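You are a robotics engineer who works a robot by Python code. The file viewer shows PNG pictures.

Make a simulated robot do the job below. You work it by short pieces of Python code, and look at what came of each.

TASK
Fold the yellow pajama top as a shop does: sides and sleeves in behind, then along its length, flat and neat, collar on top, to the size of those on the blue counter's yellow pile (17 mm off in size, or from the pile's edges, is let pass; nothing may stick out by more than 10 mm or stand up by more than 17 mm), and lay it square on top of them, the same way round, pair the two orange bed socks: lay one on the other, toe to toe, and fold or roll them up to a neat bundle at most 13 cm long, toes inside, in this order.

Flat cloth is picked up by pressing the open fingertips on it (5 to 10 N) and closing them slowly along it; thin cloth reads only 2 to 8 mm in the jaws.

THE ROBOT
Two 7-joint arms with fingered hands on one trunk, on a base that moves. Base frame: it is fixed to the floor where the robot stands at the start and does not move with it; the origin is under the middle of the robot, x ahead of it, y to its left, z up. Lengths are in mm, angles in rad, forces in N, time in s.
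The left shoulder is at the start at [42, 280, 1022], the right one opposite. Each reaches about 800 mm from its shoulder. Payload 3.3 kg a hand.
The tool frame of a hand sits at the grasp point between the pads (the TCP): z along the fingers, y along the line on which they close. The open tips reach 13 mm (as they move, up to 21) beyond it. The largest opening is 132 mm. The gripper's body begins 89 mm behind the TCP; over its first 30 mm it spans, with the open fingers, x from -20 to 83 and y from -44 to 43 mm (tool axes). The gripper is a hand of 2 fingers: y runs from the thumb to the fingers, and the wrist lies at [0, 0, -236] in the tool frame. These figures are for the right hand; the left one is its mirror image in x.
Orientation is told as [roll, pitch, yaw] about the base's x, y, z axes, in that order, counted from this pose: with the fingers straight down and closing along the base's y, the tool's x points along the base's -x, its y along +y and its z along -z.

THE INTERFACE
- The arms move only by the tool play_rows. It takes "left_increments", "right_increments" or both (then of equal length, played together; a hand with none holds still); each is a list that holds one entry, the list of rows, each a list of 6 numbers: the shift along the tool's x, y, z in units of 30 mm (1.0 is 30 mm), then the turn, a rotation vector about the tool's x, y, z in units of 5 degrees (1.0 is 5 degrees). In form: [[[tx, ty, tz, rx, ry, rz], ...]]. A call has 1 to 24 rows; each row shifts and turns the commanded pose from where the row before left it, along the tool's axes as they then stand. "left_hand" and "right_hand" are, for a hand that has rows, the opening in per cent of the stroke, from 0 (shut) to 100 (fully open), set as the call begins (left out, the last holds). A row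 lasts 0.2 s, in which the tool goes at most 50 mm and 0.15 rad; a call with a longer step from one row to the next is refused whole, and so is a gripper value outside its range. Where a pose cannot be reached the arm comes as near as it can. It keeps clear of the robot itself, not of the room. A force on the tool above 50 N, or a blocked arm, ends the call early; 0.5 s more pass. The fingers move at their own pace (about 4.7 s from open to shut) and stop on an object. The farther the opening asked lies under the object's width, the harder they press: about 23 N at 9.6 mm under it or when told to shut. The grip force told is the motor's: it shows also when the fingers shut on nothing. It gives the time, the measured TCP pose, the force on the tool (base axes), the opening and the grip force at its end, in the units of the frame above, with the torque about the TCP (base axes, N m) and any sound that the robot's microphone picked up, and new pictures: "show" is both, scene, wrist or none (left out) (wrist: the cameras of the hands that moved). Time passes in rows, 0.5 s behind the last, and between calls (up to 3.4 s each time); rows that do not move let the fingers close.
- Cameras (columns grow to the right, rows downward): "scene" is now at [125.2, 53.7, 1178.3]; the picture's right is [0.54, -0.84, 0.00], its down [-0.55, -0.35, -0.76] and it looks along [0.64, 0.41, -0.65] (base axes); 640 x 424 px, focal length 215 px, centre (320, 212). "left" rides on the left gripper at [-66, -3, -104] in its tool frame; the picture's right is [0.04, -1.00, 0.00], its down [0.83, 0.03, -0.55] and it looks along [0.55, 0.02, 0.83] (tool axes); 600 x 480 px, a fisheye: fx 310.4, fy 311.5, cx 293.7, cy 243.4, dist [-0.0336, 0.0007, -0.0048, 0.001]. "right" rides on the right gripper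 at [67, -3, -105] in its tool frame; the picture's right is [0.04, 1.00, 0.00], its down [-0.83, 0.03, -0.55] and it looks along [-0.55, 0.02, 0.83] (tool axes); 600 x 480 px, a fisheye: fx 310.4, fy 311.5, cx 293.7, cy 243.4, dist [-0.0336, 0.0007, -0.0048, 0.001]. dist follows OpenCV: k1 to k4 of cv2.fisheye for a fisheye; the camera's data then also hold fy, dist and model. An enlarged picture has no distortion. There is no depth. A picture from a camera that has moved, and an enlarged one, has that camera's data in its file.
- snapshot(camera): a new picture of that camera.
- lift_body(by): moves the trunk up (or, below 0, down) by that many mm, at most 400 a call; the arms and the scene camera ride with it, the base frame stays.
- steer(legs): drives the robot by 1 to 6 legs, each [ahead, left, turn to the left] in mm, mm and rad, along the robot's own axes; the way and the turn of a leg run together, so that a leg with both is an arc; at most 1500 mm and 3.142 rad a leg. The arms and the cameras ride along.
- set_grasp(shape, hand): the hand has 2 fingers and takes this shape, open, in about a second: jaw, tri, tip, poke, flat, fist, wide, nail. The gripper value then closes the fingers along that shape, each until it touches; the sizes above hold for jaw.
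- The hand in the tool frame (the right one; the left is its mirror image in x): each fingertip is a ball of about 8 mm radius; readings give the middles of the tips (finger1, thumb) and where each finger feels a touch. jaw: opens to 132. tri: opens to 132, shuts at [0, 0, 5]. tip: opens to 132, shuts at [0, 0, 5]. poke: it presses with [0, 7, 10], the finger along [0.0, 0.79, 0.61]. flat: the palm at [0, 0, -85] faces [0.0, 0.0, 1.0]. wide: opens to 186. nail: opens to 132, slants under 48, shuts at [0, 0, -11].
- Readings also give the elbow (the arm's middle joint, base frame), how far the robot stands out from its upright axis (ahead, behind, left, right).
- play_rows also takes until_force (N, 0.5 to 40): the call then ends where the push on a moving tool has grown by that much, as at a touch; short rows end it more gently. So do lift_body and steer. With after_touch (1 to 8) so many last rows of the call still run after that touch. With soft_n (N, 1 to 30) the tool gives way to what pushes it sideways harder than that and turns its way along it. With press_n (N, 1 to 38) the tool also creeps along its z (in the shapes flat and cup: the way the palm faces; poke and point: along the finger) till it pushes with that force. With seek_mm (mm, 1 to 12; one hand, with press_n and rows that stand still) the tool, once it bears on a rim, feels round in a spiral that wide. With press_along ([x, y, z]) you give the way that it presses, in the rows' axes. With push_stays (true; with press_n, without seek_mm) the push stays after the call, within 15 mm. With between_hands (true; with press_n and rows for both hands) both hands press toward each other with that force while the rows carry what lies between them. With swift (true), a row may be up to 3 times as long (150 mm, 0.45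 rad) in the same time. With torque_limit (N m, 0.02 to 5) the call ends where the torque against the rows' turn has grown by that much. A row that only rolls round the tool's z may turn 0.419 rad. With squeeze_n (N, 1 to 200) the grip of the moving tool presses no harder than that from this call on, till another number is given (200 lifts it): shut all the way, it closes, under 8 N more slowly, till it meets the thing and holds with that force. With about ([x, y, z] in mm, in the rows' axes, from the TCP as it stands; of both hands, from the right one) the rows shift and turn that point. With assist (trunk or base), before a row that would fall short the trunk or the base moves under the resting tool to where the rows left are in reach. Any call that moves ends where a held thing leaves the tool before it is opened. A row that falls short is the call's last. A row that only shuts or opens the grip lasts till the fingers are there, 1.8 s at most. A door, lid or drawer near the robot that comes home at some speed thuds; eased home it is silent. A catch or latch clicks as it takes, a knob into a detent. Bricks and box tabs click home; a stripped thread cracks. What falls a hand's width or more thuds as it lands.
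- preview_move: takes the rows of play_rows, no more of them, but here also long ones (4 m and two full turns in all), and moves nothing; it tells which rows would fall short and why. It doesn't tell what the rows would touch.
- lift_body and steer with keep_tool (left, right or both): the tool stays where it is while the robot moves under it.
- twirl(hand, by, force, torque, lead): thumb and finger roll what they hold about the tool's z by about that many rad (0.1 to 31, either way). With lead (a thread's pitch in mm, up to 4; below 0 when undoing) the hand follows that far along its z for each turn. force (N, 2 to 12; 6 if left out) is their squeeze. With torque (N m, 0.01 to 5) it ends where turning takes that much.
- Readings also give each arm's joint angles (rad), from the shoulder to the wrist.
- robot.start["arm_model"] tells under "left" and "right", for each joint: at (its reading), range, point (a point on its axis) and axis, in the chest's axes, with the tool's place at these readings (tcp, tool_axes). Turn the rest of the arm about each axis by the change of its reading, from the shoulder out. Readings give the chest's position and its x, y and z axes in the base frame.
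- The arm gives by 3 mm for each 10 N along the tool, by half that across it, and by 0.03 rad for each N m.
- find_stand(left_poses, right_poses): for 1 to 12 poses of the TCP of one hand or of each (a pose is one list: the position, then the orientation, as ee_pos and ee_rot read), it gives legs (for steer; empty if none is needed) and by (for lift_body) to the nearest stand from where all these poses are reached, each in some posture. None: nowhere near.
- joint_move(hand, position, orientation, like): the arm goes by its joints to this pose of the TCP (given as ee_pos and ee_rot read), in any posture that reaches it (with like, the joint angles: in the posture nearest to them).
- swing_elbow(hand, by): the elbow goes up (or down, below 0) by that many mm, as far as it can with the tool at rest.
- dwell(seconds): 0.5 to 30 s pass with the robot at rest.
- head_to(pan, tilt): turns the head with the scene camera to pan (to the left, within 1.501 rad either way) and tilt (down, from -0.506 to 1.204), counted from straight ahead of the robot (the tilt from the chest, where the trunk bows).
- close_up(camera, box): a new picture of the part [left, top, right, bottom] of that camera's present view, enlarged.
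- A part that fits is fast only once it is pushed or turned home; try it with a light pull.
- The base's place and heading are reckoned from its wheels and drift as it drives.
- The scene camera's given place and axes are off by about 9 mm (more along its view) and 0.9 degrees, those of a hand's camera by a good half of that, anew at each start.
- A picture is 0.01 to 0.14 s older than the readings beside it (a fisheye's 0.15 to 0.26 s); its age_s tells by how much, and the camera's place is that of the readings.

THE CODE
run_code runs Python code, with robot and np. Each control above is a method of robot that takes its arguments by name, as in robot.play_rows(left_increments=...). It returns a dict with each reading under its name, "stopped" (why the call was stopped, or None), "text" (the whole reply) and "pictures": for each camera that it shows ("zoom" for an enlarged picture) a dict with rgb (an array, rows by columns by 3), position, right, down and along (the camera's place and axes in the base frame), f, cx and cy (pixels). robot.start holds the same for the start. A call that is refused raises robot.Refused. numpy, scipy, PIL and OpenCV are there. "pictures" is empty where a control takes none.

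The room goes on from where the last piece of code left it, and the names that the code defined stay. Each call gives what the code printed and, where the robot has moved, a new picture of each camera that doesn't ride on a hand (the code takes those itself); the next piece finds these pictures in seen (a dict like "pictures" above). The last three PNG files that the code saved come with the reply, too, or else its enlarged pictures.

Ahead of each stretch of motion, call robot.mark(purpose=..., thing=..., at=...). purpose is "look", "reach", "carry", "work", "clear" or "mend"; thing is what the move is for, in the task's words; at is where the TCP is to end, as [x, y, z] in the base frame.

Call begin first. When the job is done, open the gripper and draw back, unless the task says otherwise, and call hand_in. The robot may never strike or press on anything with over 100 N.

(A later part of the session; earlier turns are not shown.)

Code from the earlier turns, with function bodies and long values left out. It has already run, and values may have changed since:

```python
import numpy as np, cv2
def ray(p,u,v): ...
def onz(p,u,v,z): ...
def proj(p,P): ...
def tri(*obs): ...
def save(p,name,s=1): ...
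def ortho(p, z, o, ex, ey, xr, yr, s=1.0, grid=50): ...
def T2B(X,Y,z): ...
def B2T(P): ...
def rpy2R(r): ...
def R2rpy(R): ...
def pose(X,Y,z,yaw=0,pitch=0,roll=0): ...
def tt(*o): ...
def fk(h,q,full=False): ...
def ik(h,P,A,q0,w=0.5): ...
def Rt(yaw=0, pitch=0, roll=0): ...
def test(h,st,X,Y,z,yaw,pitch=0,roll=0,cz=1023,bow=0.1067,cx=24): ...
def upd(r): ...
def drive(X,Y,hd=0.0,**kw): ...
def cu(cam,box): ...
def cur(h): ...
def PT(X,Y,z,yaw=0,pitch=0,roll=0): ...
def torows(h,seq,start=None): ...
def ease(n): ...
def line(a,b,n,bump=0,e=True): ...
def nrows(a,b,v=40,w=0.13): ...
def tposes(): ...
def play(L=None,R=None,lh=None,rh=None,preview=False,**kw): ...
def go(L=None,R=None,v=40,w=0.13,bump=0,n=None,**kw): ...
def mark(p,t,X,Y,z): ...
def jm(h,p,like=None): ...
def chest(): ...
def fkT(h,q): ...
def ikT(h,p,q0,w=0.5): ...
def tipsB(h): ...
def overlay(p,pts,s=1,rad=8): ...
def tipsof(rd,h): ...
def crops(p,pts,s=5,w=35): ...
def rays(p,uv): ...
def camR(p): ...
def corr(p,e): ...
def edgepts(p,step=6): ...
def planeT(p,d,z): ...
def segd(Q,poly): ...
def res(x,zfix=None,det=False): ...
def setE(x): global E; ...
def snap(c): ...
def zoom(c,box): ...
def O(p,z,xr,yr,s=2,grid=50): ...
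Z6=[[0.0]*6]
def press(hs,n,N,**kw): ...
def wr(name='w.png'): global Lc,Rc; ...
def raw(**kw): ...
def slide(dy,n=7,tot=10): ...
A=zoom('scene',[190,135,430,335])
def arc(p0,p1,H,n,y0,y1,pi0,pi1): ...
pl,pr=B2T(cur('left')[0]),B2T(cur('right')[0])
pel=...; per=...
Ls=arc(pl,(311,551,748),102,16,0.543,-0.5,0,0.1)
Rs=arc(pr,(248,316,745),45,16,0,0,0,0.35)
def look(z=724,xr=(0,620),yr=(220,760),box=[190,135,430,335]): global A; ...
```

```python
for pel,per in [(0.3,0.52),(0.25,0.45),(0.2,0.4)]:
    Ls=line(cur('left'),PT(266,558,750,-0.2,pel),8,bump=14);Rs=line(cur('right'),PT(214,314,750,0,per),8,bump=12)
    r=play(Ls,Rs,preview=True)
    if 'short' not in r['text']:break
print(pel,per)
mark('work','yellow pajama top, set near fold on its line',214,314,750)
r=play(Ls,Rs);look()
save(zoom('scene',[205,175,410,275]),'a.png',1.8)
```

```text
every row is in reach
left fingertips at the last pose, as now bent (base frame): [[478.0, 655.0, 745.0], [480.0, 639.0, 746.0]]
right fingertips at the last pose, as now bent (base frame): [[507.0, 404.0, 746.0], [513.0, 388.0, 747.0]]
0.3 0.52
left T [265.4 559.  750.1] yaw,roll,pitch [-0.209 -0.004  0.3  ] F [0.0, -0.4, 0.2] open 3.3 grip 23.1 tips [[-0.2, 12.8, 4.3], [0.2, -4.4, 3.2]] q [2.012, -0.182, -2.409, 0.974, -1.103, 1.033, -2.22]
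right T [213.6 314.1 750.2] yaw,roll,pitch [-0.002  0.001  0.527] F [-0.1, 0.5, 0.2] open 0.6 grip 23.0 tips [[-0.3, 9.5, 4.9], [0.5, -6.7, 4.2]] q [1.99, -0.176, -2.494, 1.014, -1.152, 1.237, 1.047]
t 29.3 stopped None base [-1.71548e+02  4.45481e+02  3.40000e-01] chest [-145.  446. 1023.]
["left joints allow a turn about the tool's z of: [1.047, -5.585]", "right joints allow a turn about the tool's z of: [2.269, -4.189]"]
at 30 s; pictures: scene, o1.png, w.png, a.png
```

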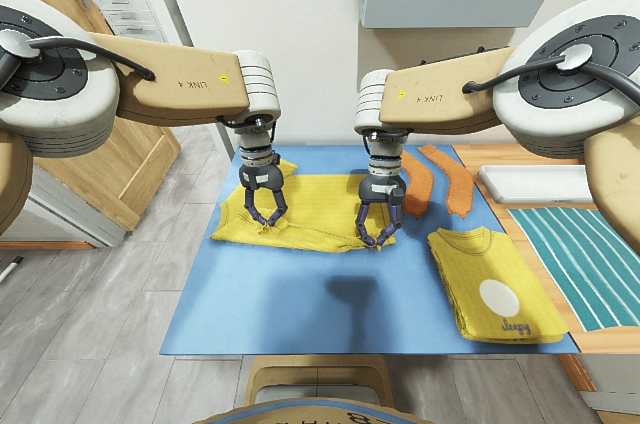

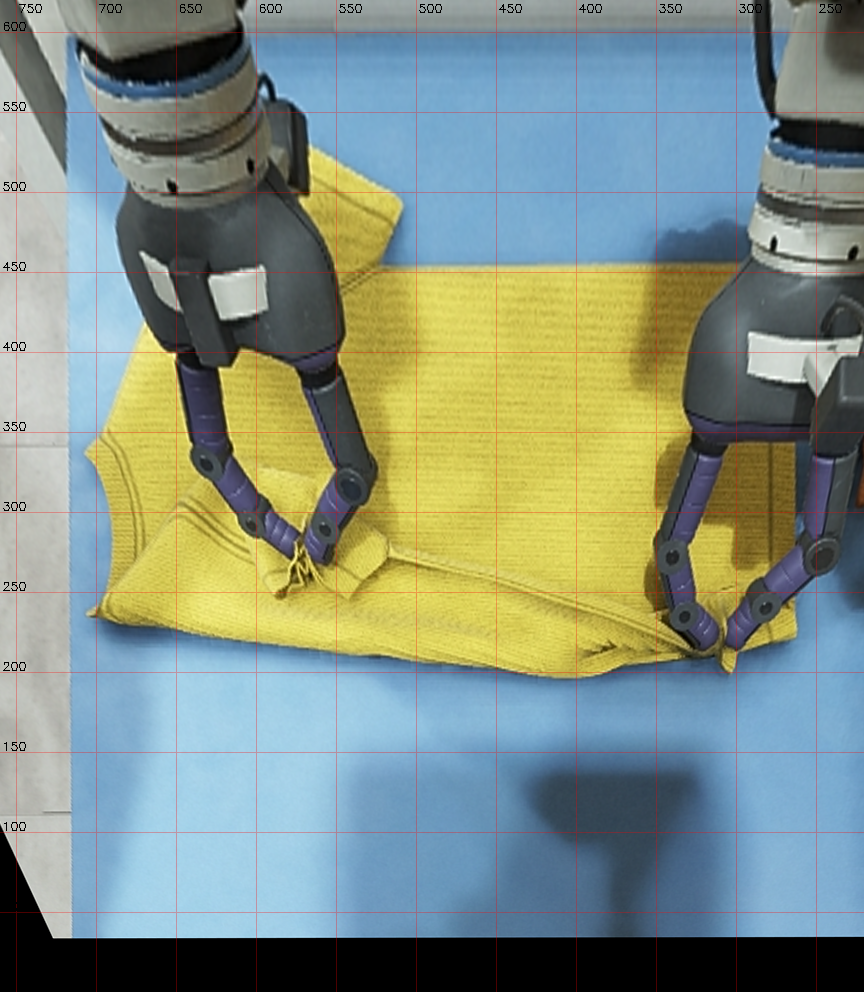

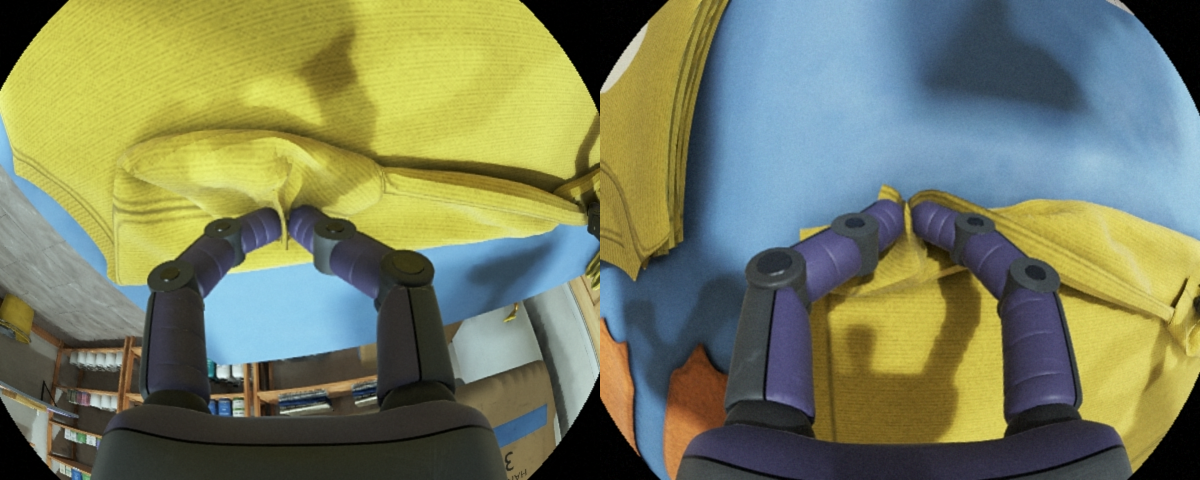

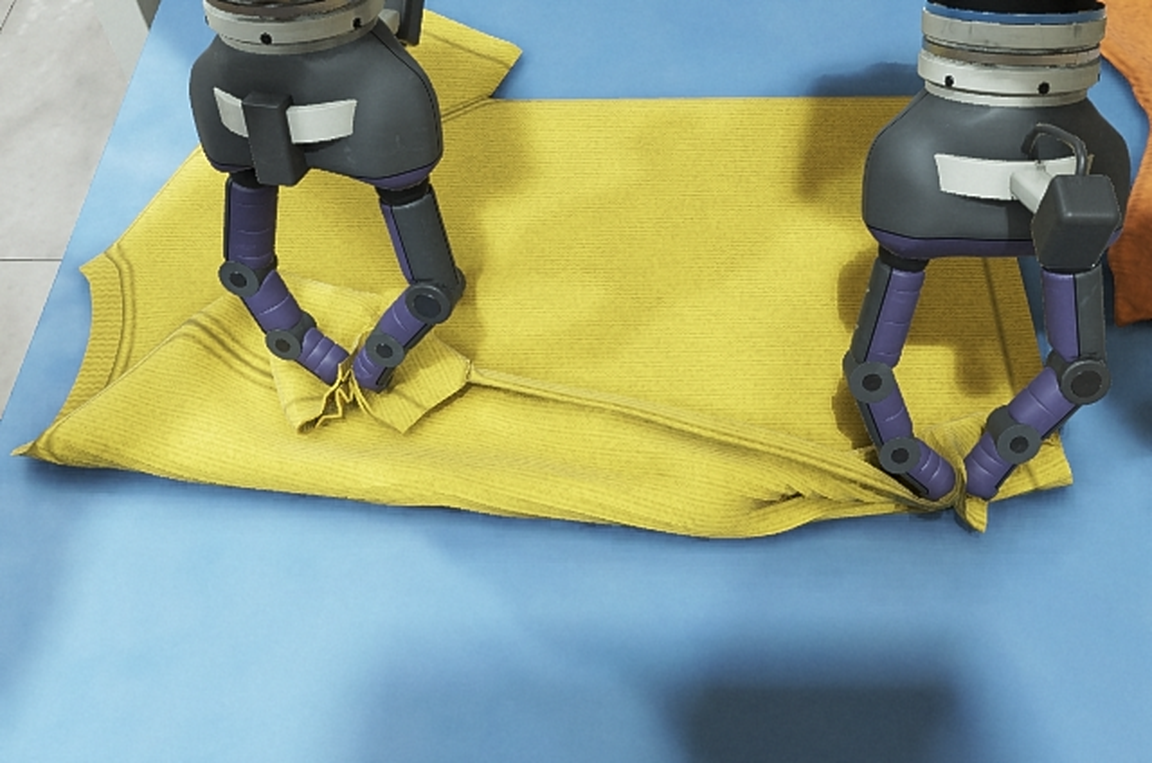

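```python
mark('work','yellow pajama top, unroll the hem corner',240,312,757)
Rs=[cur('right')]*2+line(cur('right'),PT(240,312,757,0,0.4),7,bump=8)
r=play(None,Rs,squeeze_n=1,rh=0)
save(zoom('scene',[310,185,410,265]),'b.png',1.6);save(zoom('right',[170,120,470,380]),'w.png',1.3)
```

```text
left T [265.5 558.5 749.9] yaw,roll,pitch [-0.209 -0.004  0.3  ] F [-0.1, -0.1, 0.4] open 3.3 grip 23.0 tips [[-0.2, 12.8, 4.3], [0.2, -4.4, 3.2]] q [2.011, -0.183, -2.412, 0.97, -1.103, 1.035, -2.22]
right T [239.8 312.1 757.2] yaw,roll,pitch [ 0.    -0.002  0.401] F [-0.1, 0.3, -0.3] open 0.3 grip 1.3 tips [[0.7, 11.2, 5.9], [0.5, -7.5, 4.7]] q [2.028, -0.133, -2.416, 1.038, -1.164, 1.098, 1.068]
t 31.6 stopped None base [-1.71548e+02  4.45481e+02  3.40000e-01] chest [-145.  446. 1023.]
["right joints allow a turn about the tool's z of: [2.094, -4.363]"]
at 32 s; pictures: scene, b.png, w.png
```

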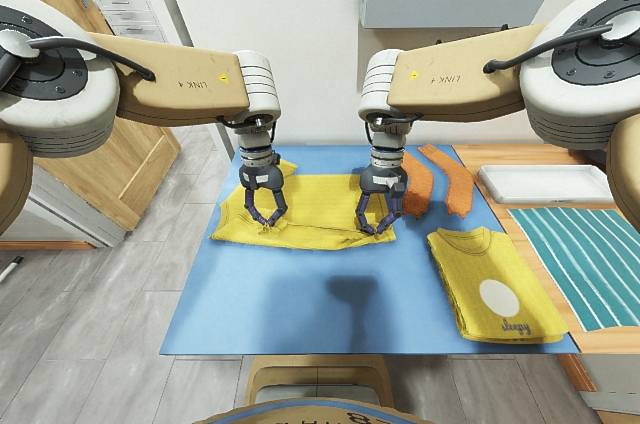

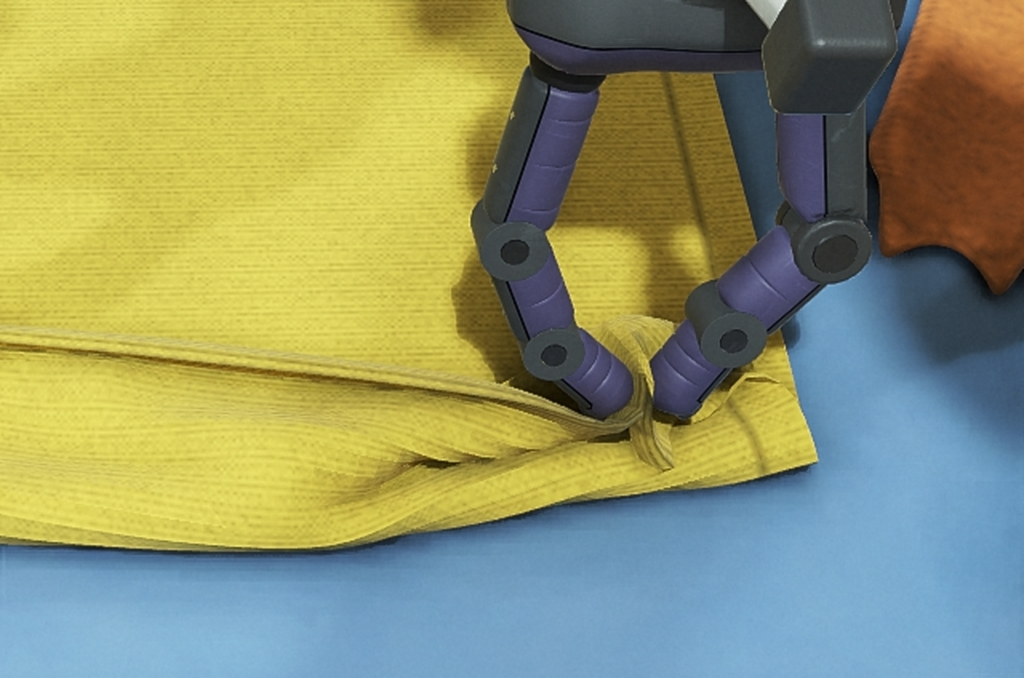

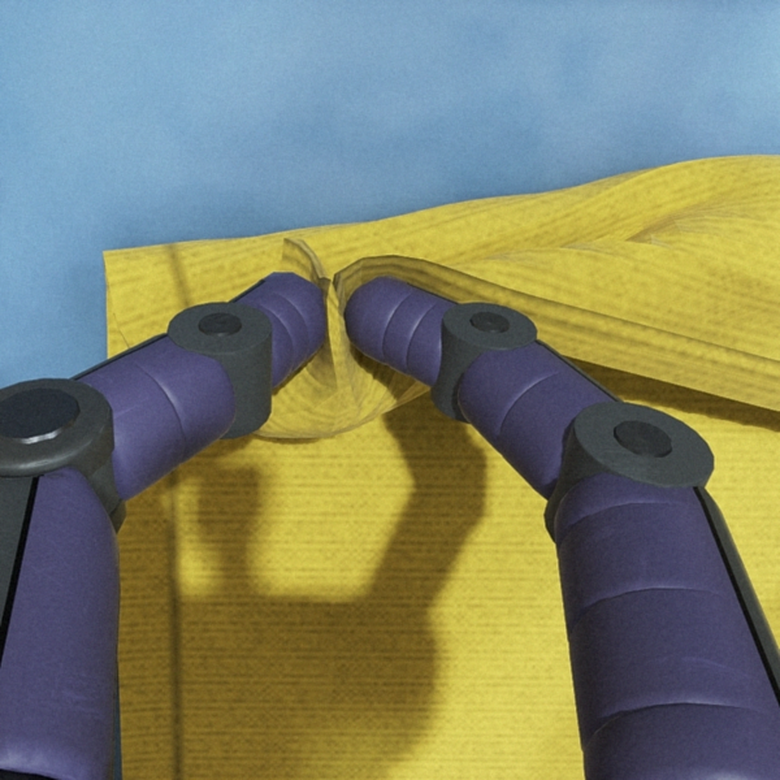

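```python
mark('clear','yellow pajama top, let go of the hem',300,298,790)
a0=cur('right');Rs=line(a0,PT(282,298,752,0,0.2),8,e=False)+line(PT(282,298,752,0,0.2),PT(305,298,790,0,0),4,e=False)
r=play(None,Rs,squeeze_n=200,rh=34)
look();save(zoom('scene',[205,175,410,275]),'a.png',1.8)
```

```text
left T [265.4 558.3 749.9] yaw,roll,pitch [-0.209 -0.004  0.3  ] F [-0.3, -0.2, 0.4] open 3.3 grip 23.4 tips [[-0.2, 12.8, 4.3], [0.2, -4.4, 3.2]] q [2.011, -0.183, -2.412, 0.969, -1.103, 1.037, -2.22]
right T [305.1 297.7 790.6] yaw,roll,pitch [-0.004  0.002 -0.002] F [-0.3, 0.0, -0.1] open 43.8 grip 0.0 tips [[-0.7, 31.0, 4.8], [-0.5, -30.8, 4.7]] q [2.155, 0.086, -2.178, 1.332, -1.129, 0.588, 1.239]
t 35.0 stopped None base [-1.71548e+02  4.45481e+02  3.40000e-01] chest [-145.  446. 1023.]
["right joints allow a turn about the tool's z of: [1.92, -4.538]"]
at 36 s; pictures: scene, o1.png, w.png, a.png
```

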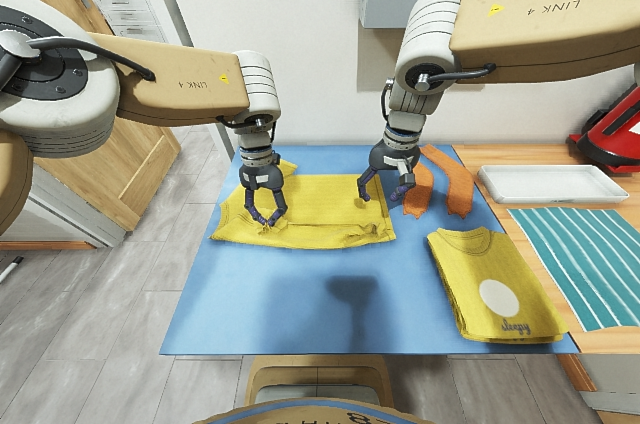

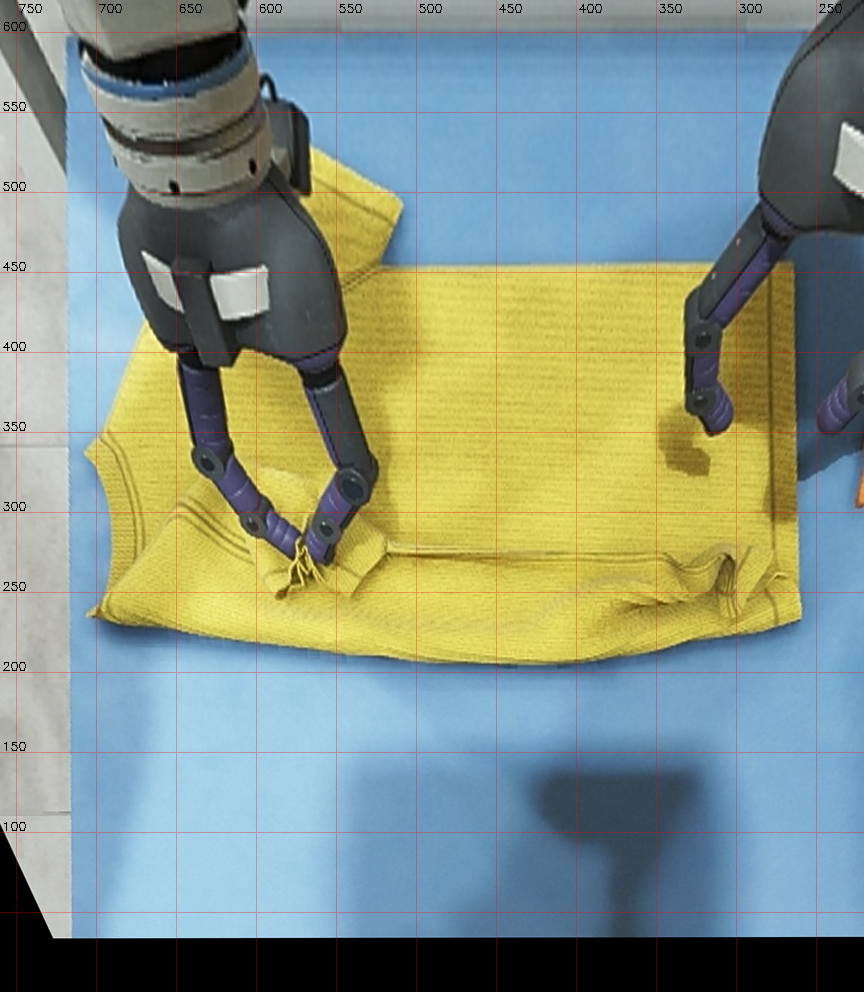

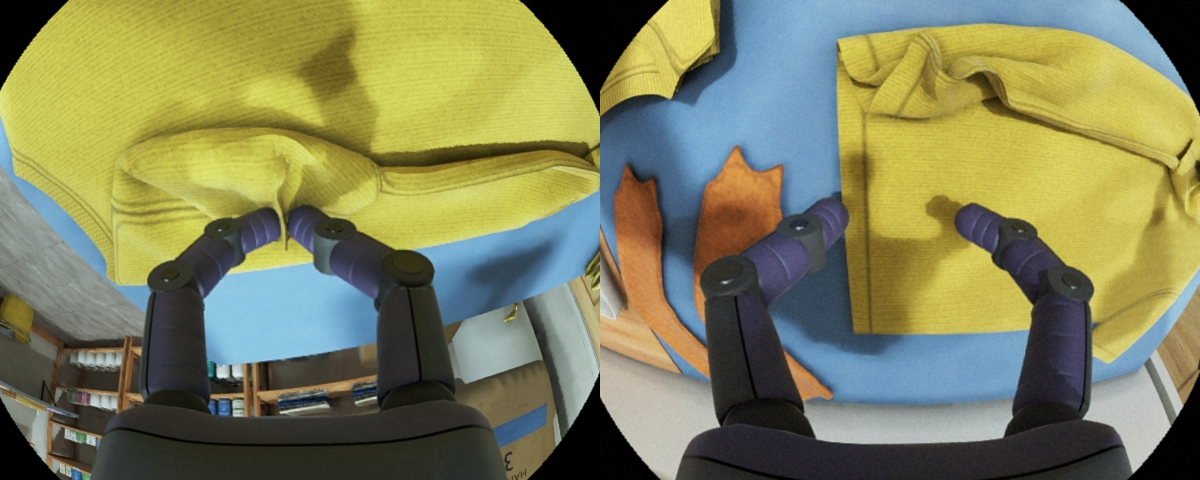

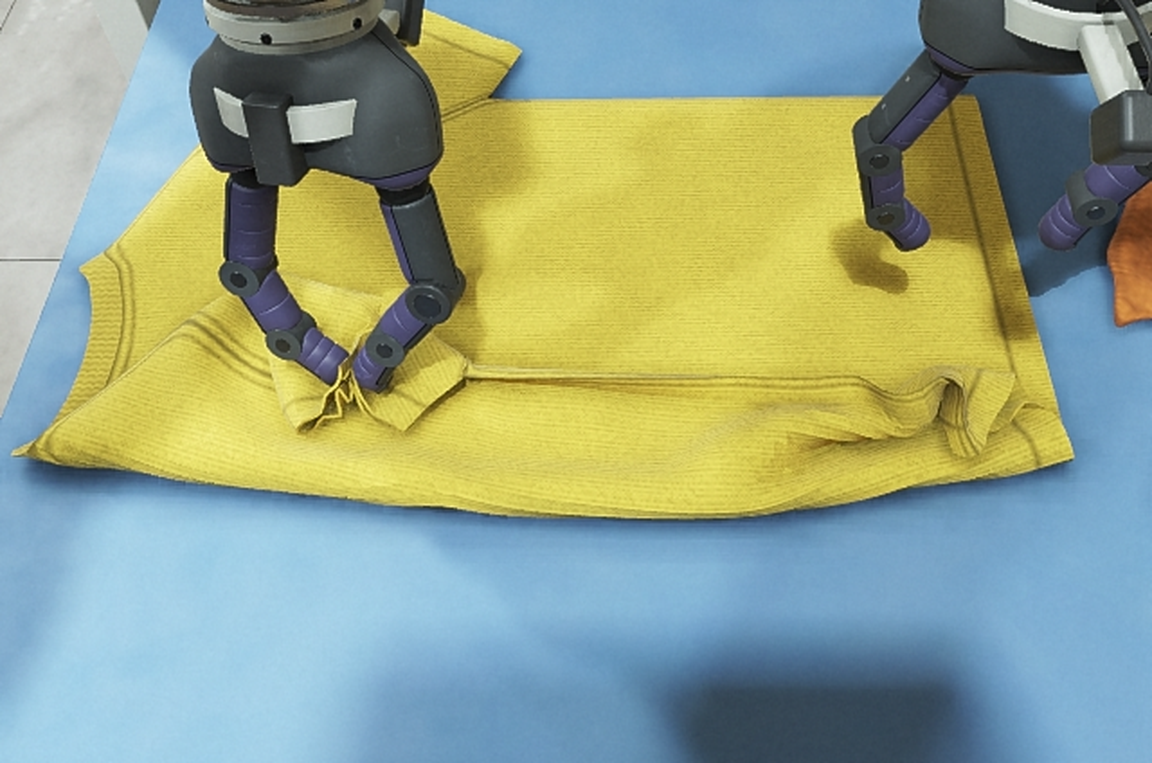

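```python
Hs=zoom('scene',[335,205,410,255]);Hr=zoom('right',[220,0,420,150]);Hl=zoom('left',[450,90,600,260])
save(Hs,'a.png',1.6);save(Hr,'b.png',1.6);save(Hl,'c.png',1.2)
```

```text
at 39 s; pictures: a.png, b.png, c.png
```

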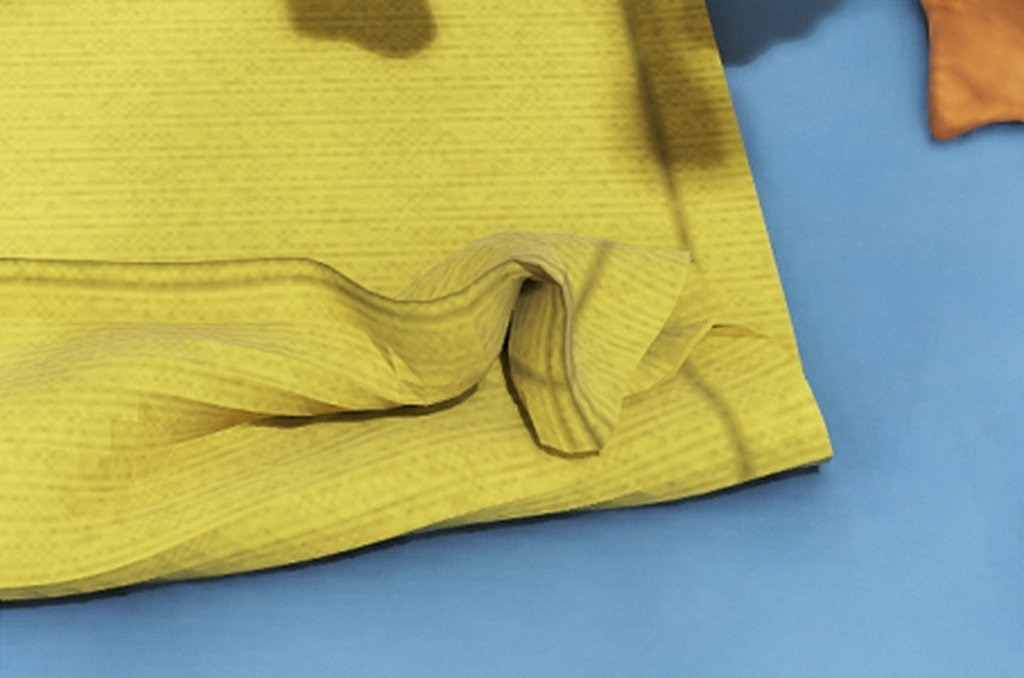

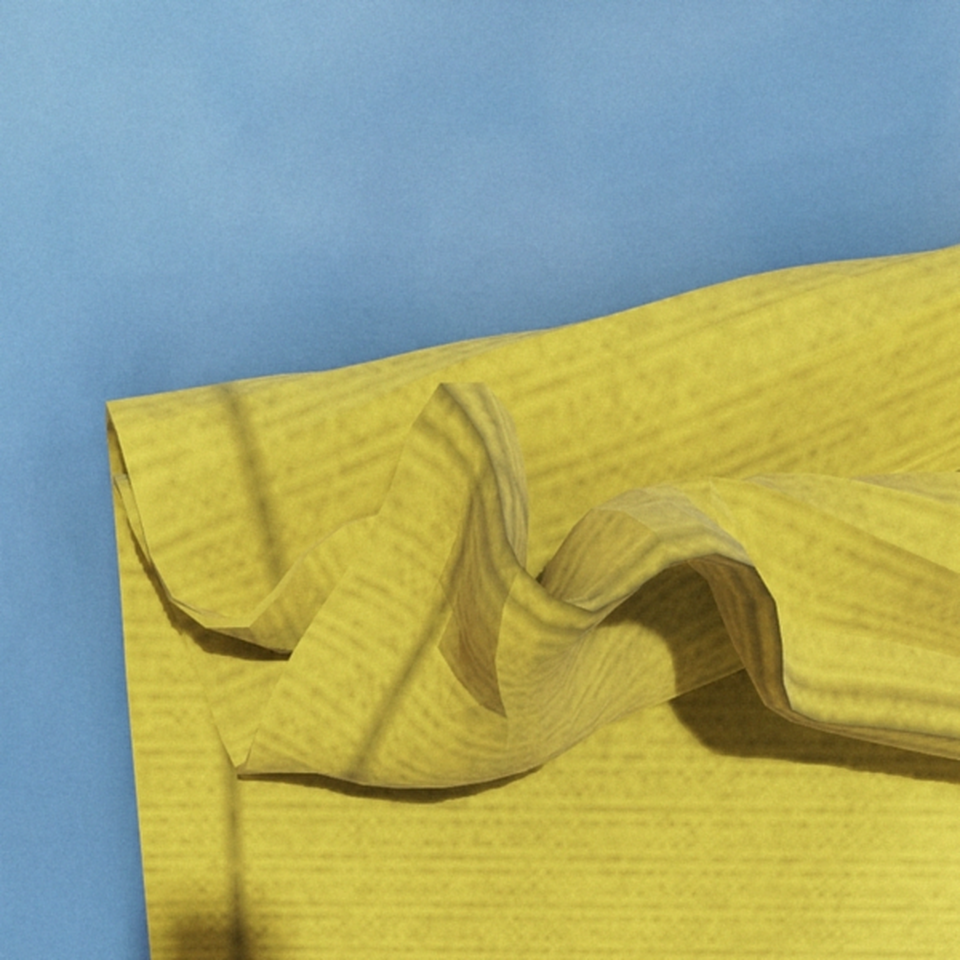

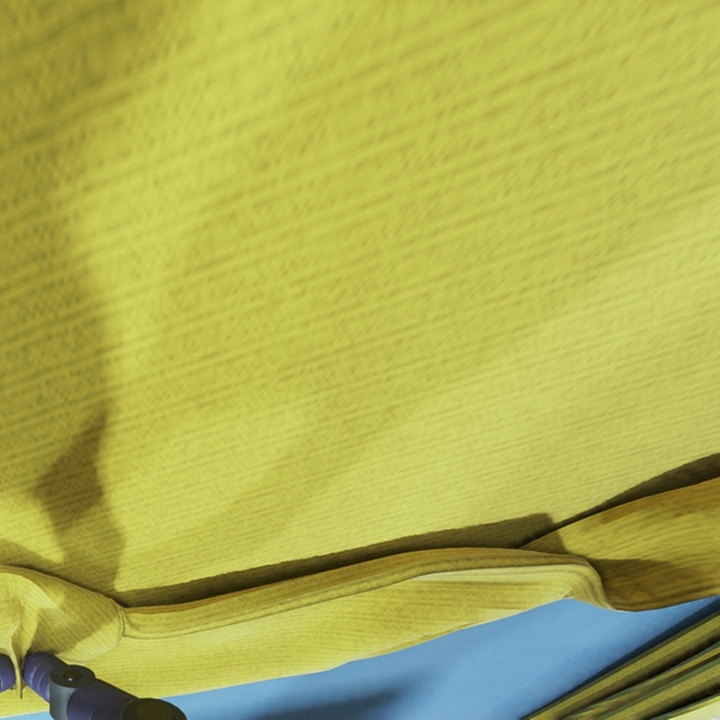

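```python
def t2(*o):
    X,e=tri(*[(p,u/s,v/s) for p,s,u,v in o]);return B2T(X).round(1),np.round(e,1)
for nm,a,b in [('corner',(598,454),(441,383)),('corner2',(545,447),(485,384)),('pleat top',(535,264),(545,592)),('hem bend',(690,255),(238,770)),('fold corner',(832,457),(107,402)),('seam kink',(315,259),(795,712)),('valley',(405,302),(700,552)),('hem bend2',(712,326),(245,630))]:
    print(nm,t2((Hs,1.6,*a),(Hr,1.6,*b)))
```

```text
corner (array([226. , 303.1, 736.3]), array([0.4, 0.4]))
corner2 (array([226.7, 310.1, 735.7]), array([2.2, 2.2]))
pleat top (array([246.6, 315. , 761.9]), array([1.1, 1.1]))
hem bend (array([271.5, 277.3, 729.2]), array([0.5, 0.5]))
fold corner (array([228.7, 261.6, 730.9]), array([0.3, 0.3]))
seam kink (array([258. , 349.9, 748.9]), array([0.7, 0.7]))
valley (array([243.2, 334.7, 754.1]), array([2.4, 2.4]))
hem bend2 (array([252.7, 278.7, 735. ]), array([0.1, 0.1]))
at 39 s; pictures: none, as the robot has not moved
```

```python
mark('mend','yellow pajama top, take the rumpled hem corner',227,304,744)
a0=cur('right');m=PT(226,303,785,0,0)
Rs=line(a0,m,5,bump=6)+line(m,PT(227,304,745,0,0),4)
r=play(None,Rs,rh=16)
save(zoom('scene',[335,205,420,265]),'a.png',1.4);save(zoom('right',[200,120,400,320]),'b.png',1.3)
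```

```text
left T [265.4 558.2 750. ] yaw,roll,pitch [-0.209 -0.004  0.3  ] F [-0.1, -0.1, 0.4] open 3.3 grip 23.4 tips [[-0.2, 12.8, 4.3], [0.2, -4.4, 3.2]] q [2.011, -0.183, -2.414, 0.969, -1.101, 1.037, -2.22]
right T [227.  303.5 744.7] yaw,roll,pitch [-0.004  0.002 -0.002] F [0.0, -0.3, 0.0] open 22.8 grip 0.1 tips [[-0.2, 17.4, 4.9], [-0.2, -18.5, 4.2]] q [2.077, 0.22, -2.039, 1.777, -1.126, 0.304, 1.539]
t 41.6 stopped None base [-1.71548e+02  4.45481e+02  3.40000e-01] chest [-146.  445. 1023.]
["right joints allow a turn about the tool's z of: [1.571, -4.712]"]
at 42 s; pictures: scene, a.png, b.png
```

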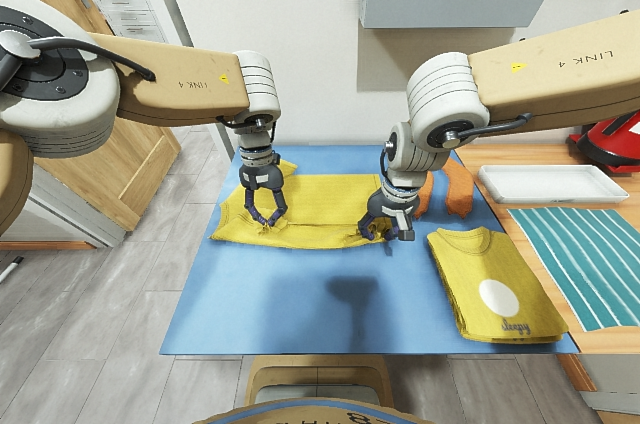

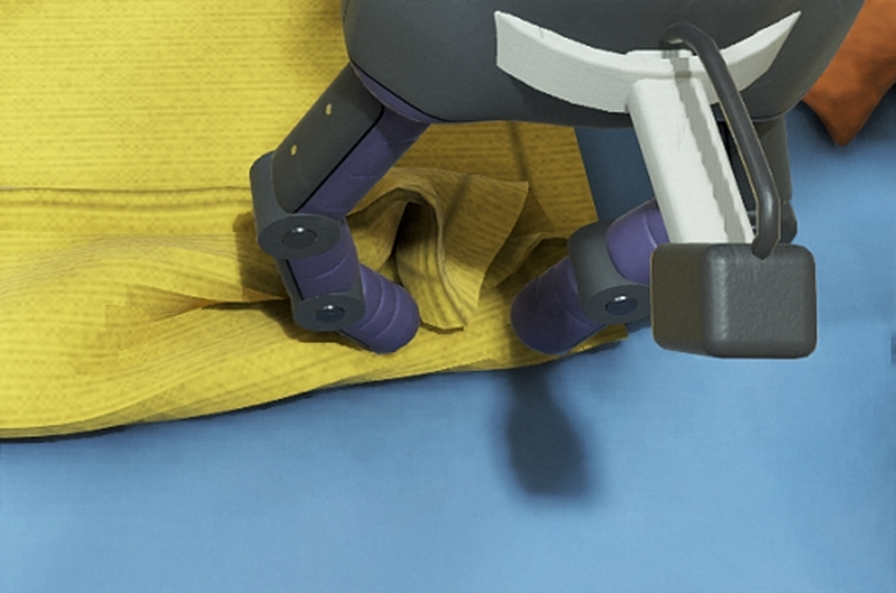

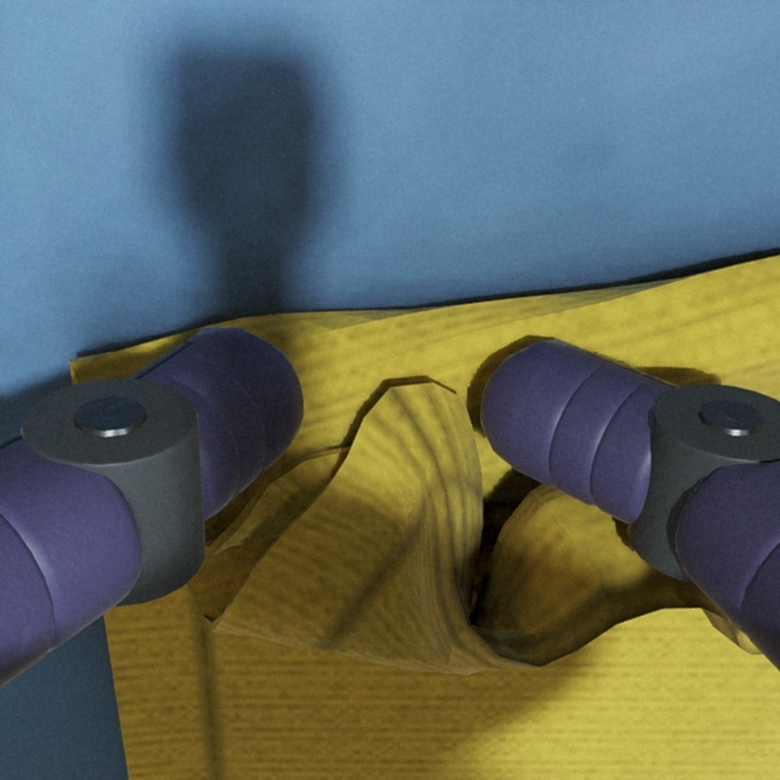

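```python
r=play(None,line(cur('right'),PT(230.5,305,745.5),5),rh=0)
pl,pr=B2T(cur('left')[0]),B2T(cur('right')[0])
Ls=arc(pl,(77,552,740),88,16,-0.2,0.543,0.3,0);Rs=arc(pr,(128,266,741),58,16,0,-0.3,0,0)
r=play(Ls,Rs,preview=True)
if 'short' not in r['text']:
    mark('mend','yellow pajama top, lay the near side out flat',128,266,741)
    r=play(Ls,Rs)
look()
```

```text
left T [265.4 558.2 749.9] yaw,roll,pitch [-0.209 -0.004  0.3  ] F [0.0, -0.1, 0.4] open 3.3 grip 22.6 tips [[-0.2, 12.8, 4.3], [0.2, -4.4, 3.2]] q [2.011, -0.183, -2.414, 0.969, -1.101, 1.037, -2.222]
right T [230.4 304.7 745.8] yaw,roll,pitch [0.005 0.002 0.   ] F [-0.2, -0.1, -0.3] open 0.0 grip 22.6 tips [[0.1, 8.3, 6.2], [-0.2, -6.8, 5.6]] q [2.079, 0.211, -2.04, 1.756, -1.126, 0.314, 1.518]
t 47.4 stopped None base [-1.71548e+02  4.45481e+02  3.40000e-01] chest [-146.  445. 1023.]
["right joints allow a turn about the tool's z of: [1.571, -4.712]"]
every row is in reach
left fingertips at the last pose, as now bent (base frame): [[295.0, 582.0, 736.0], [308.0, 572.0, 736.0]]
right fingertips at the last pose, as now bent (base frame): [[447.0, 329.0, 735.0], [448.0, 314.0, 735.0]]
left T [ 77.1 552.1 740.1] yaw,roll,pitch [0.544 0.    0.004] F [0.2, -0.2, 0.2] open 3.3 grip 22.7 tips [[-0.2, 12.8, 4.3], [0.2, -4.4, 3.2]] q [2.075, 0.089, -1.848, 2.325, -1.126, 0.134, -0.391]
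right T [127.7 266.1 741.2] yaw,roll,pitch [-0.297 -0.003  0.006] F [-0.5, 0.4, 0.1] open 0.0 grip 22.9 tips [[0.1, 8.3, 6.2], [-0.2, -6.8, 5.6]] q [2.084, 0.393, -1.951, 2.295, -1.164, 0.147, 2.157]
t 51.7 stopped None base [-1.71548e+02  4.45481e+02  3.40000e-01] chest [-147.  446. 1023.]
["left joints allow a turn about the tool's z of: [2.618, -3.316]", "right joints allow a turn about the tool's z of: [0.873, -5.061]"]
at 52 s; pictures: scene, o1.png, w.png
```

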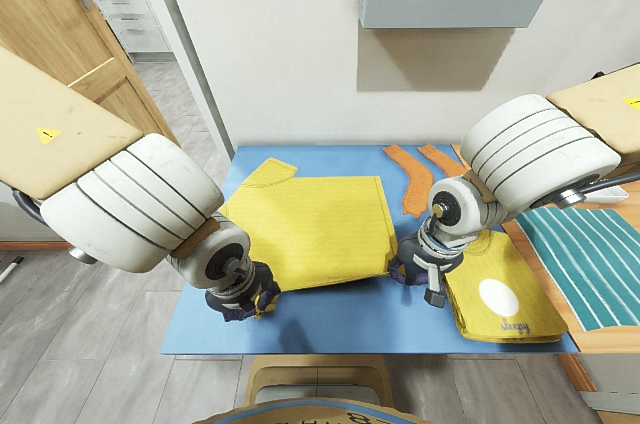

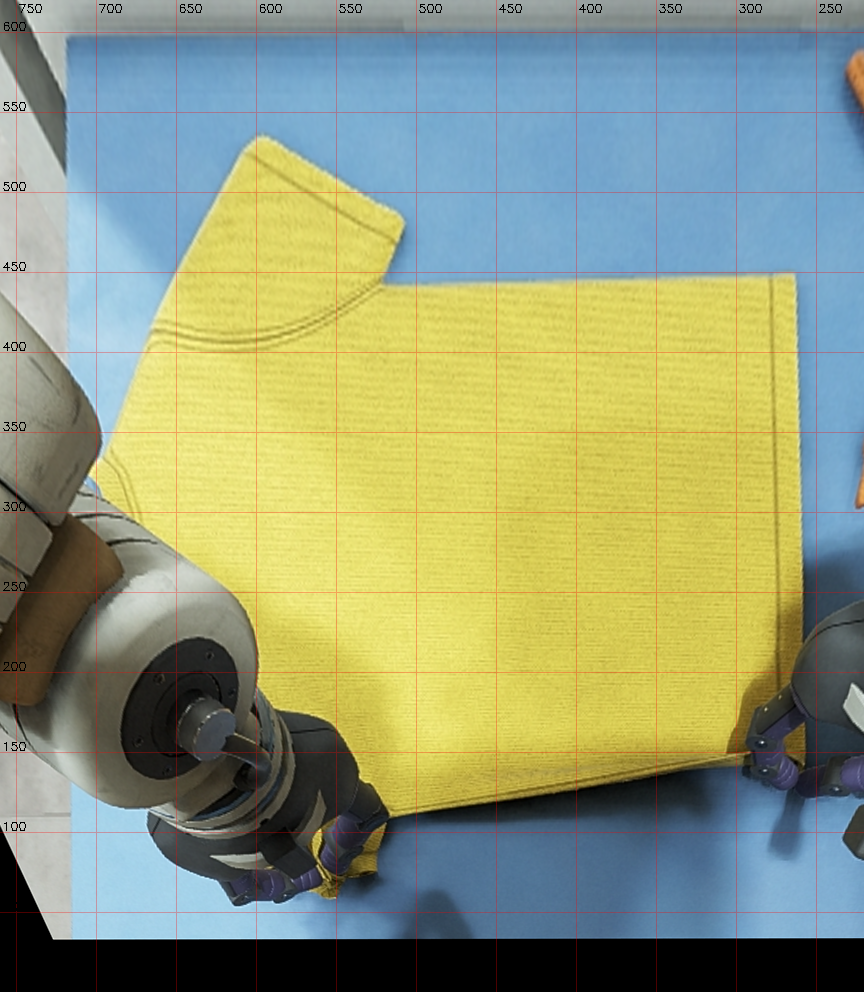

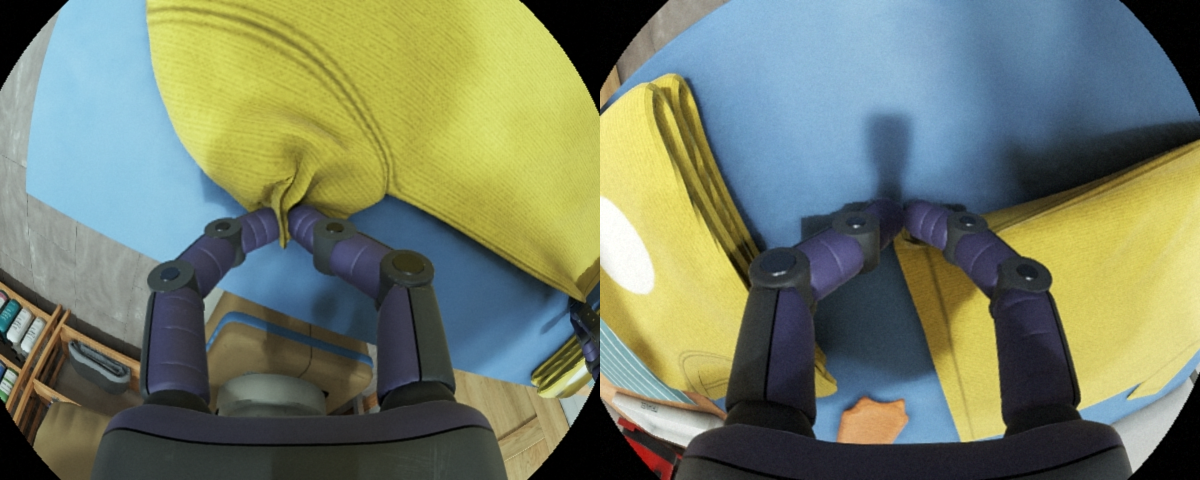

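```python
Hs=zoom('scene',[330,240,430,310]);Hr=zoom('right',[220,130,480,350]);Hl=zoom('left',[400,170,600,370])
save(Hs,'a.png',1.5);save(Hr,'b.png',1.5);save(Hl,'c.png',1.5)
```

```text
at 52 s; pictures: a.png, b.png, c.png
```

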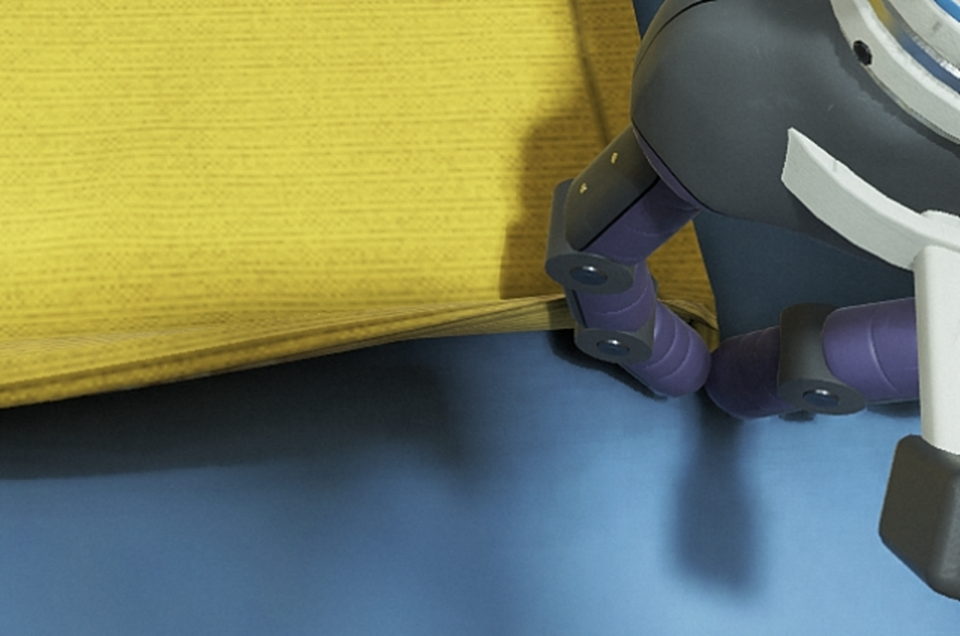

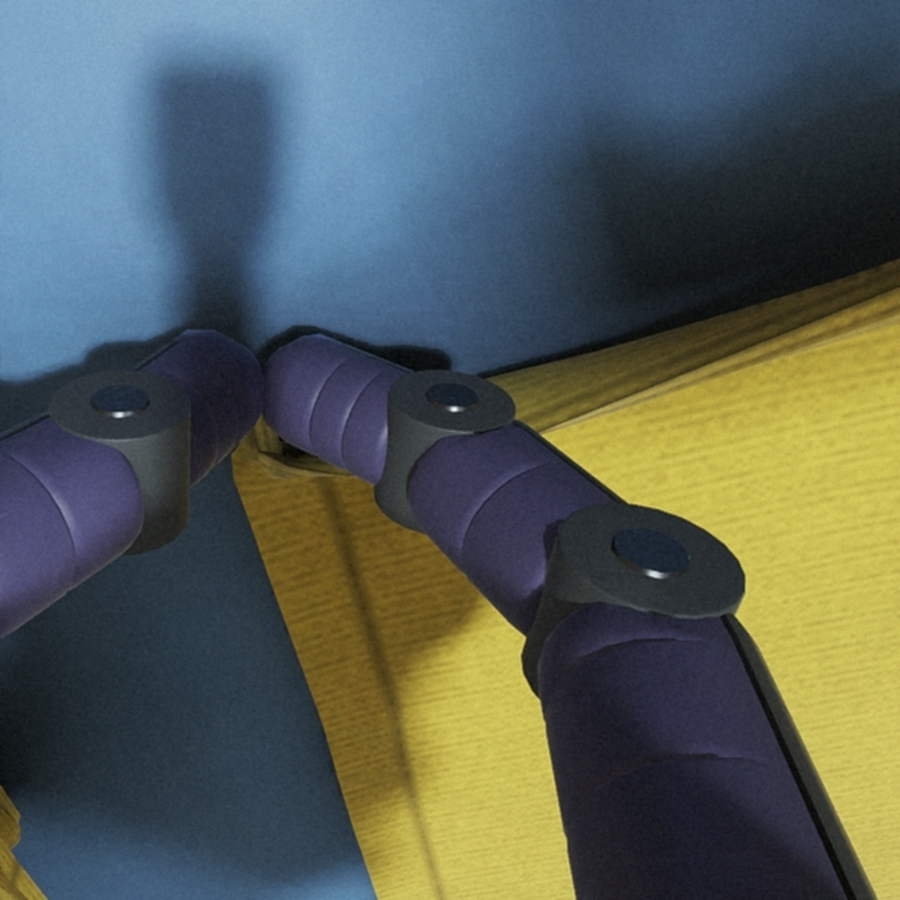

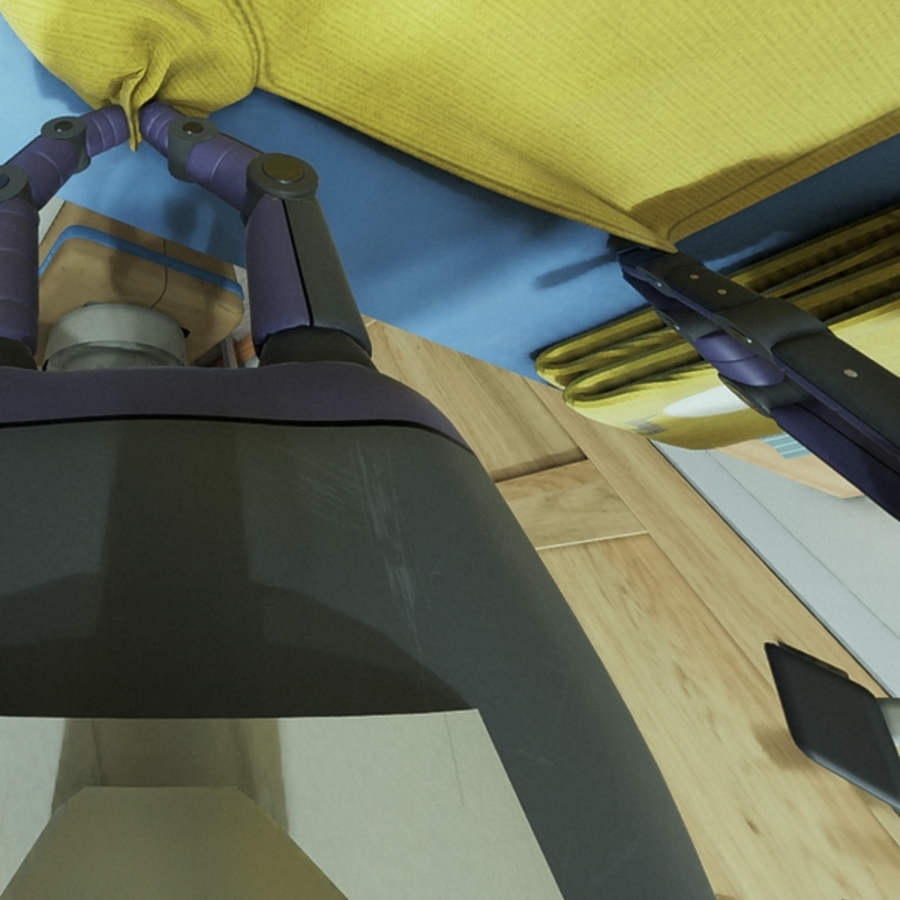

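```python
mark('mend','yellow pajama top, spread the cuff flat',73,559,735)
rows=[[0,0,4.5/30,0,0,0]]+[[0,9/8/30,0,0,0,0]]*8+Z6*1
r=raw(left_increments=[rows],left_hand=38,press_n=3)
look()
```

```text
left T [ 73.  558.5 734.5] yaw,roll,pitch [ 0.544 -0.002  0.003] F [0.0, -0.6, 4.7] open 18.3 grip 0.4 tips [[-0.2, 12.8, 4.3], [-0.1, -15.0, 3.2]] q [2.061, 0.101, -1.862, 2.356, -1.126, 0.099, -0.377]
right T [127.5 266.  741.2] yaw,roll,pitch [-0.297 -0.003  0.006] F [-0.4, 0.4, 0.0] open 0.0 grip 23.0 tips [[0.1, 8.3, 6.2], [-0.2, -6.8, 5.6]] q [2.084, 0.393, -1.951, 2.295, -1.164, 0.147, 2.157]
t 54.2 stopped None base [-1.71548e+02  4.45481e+02  3.40000e-01] chest [-147.  445. 1023.]
[]
at 54 s; pictures: scene, o1.png, w.png
```

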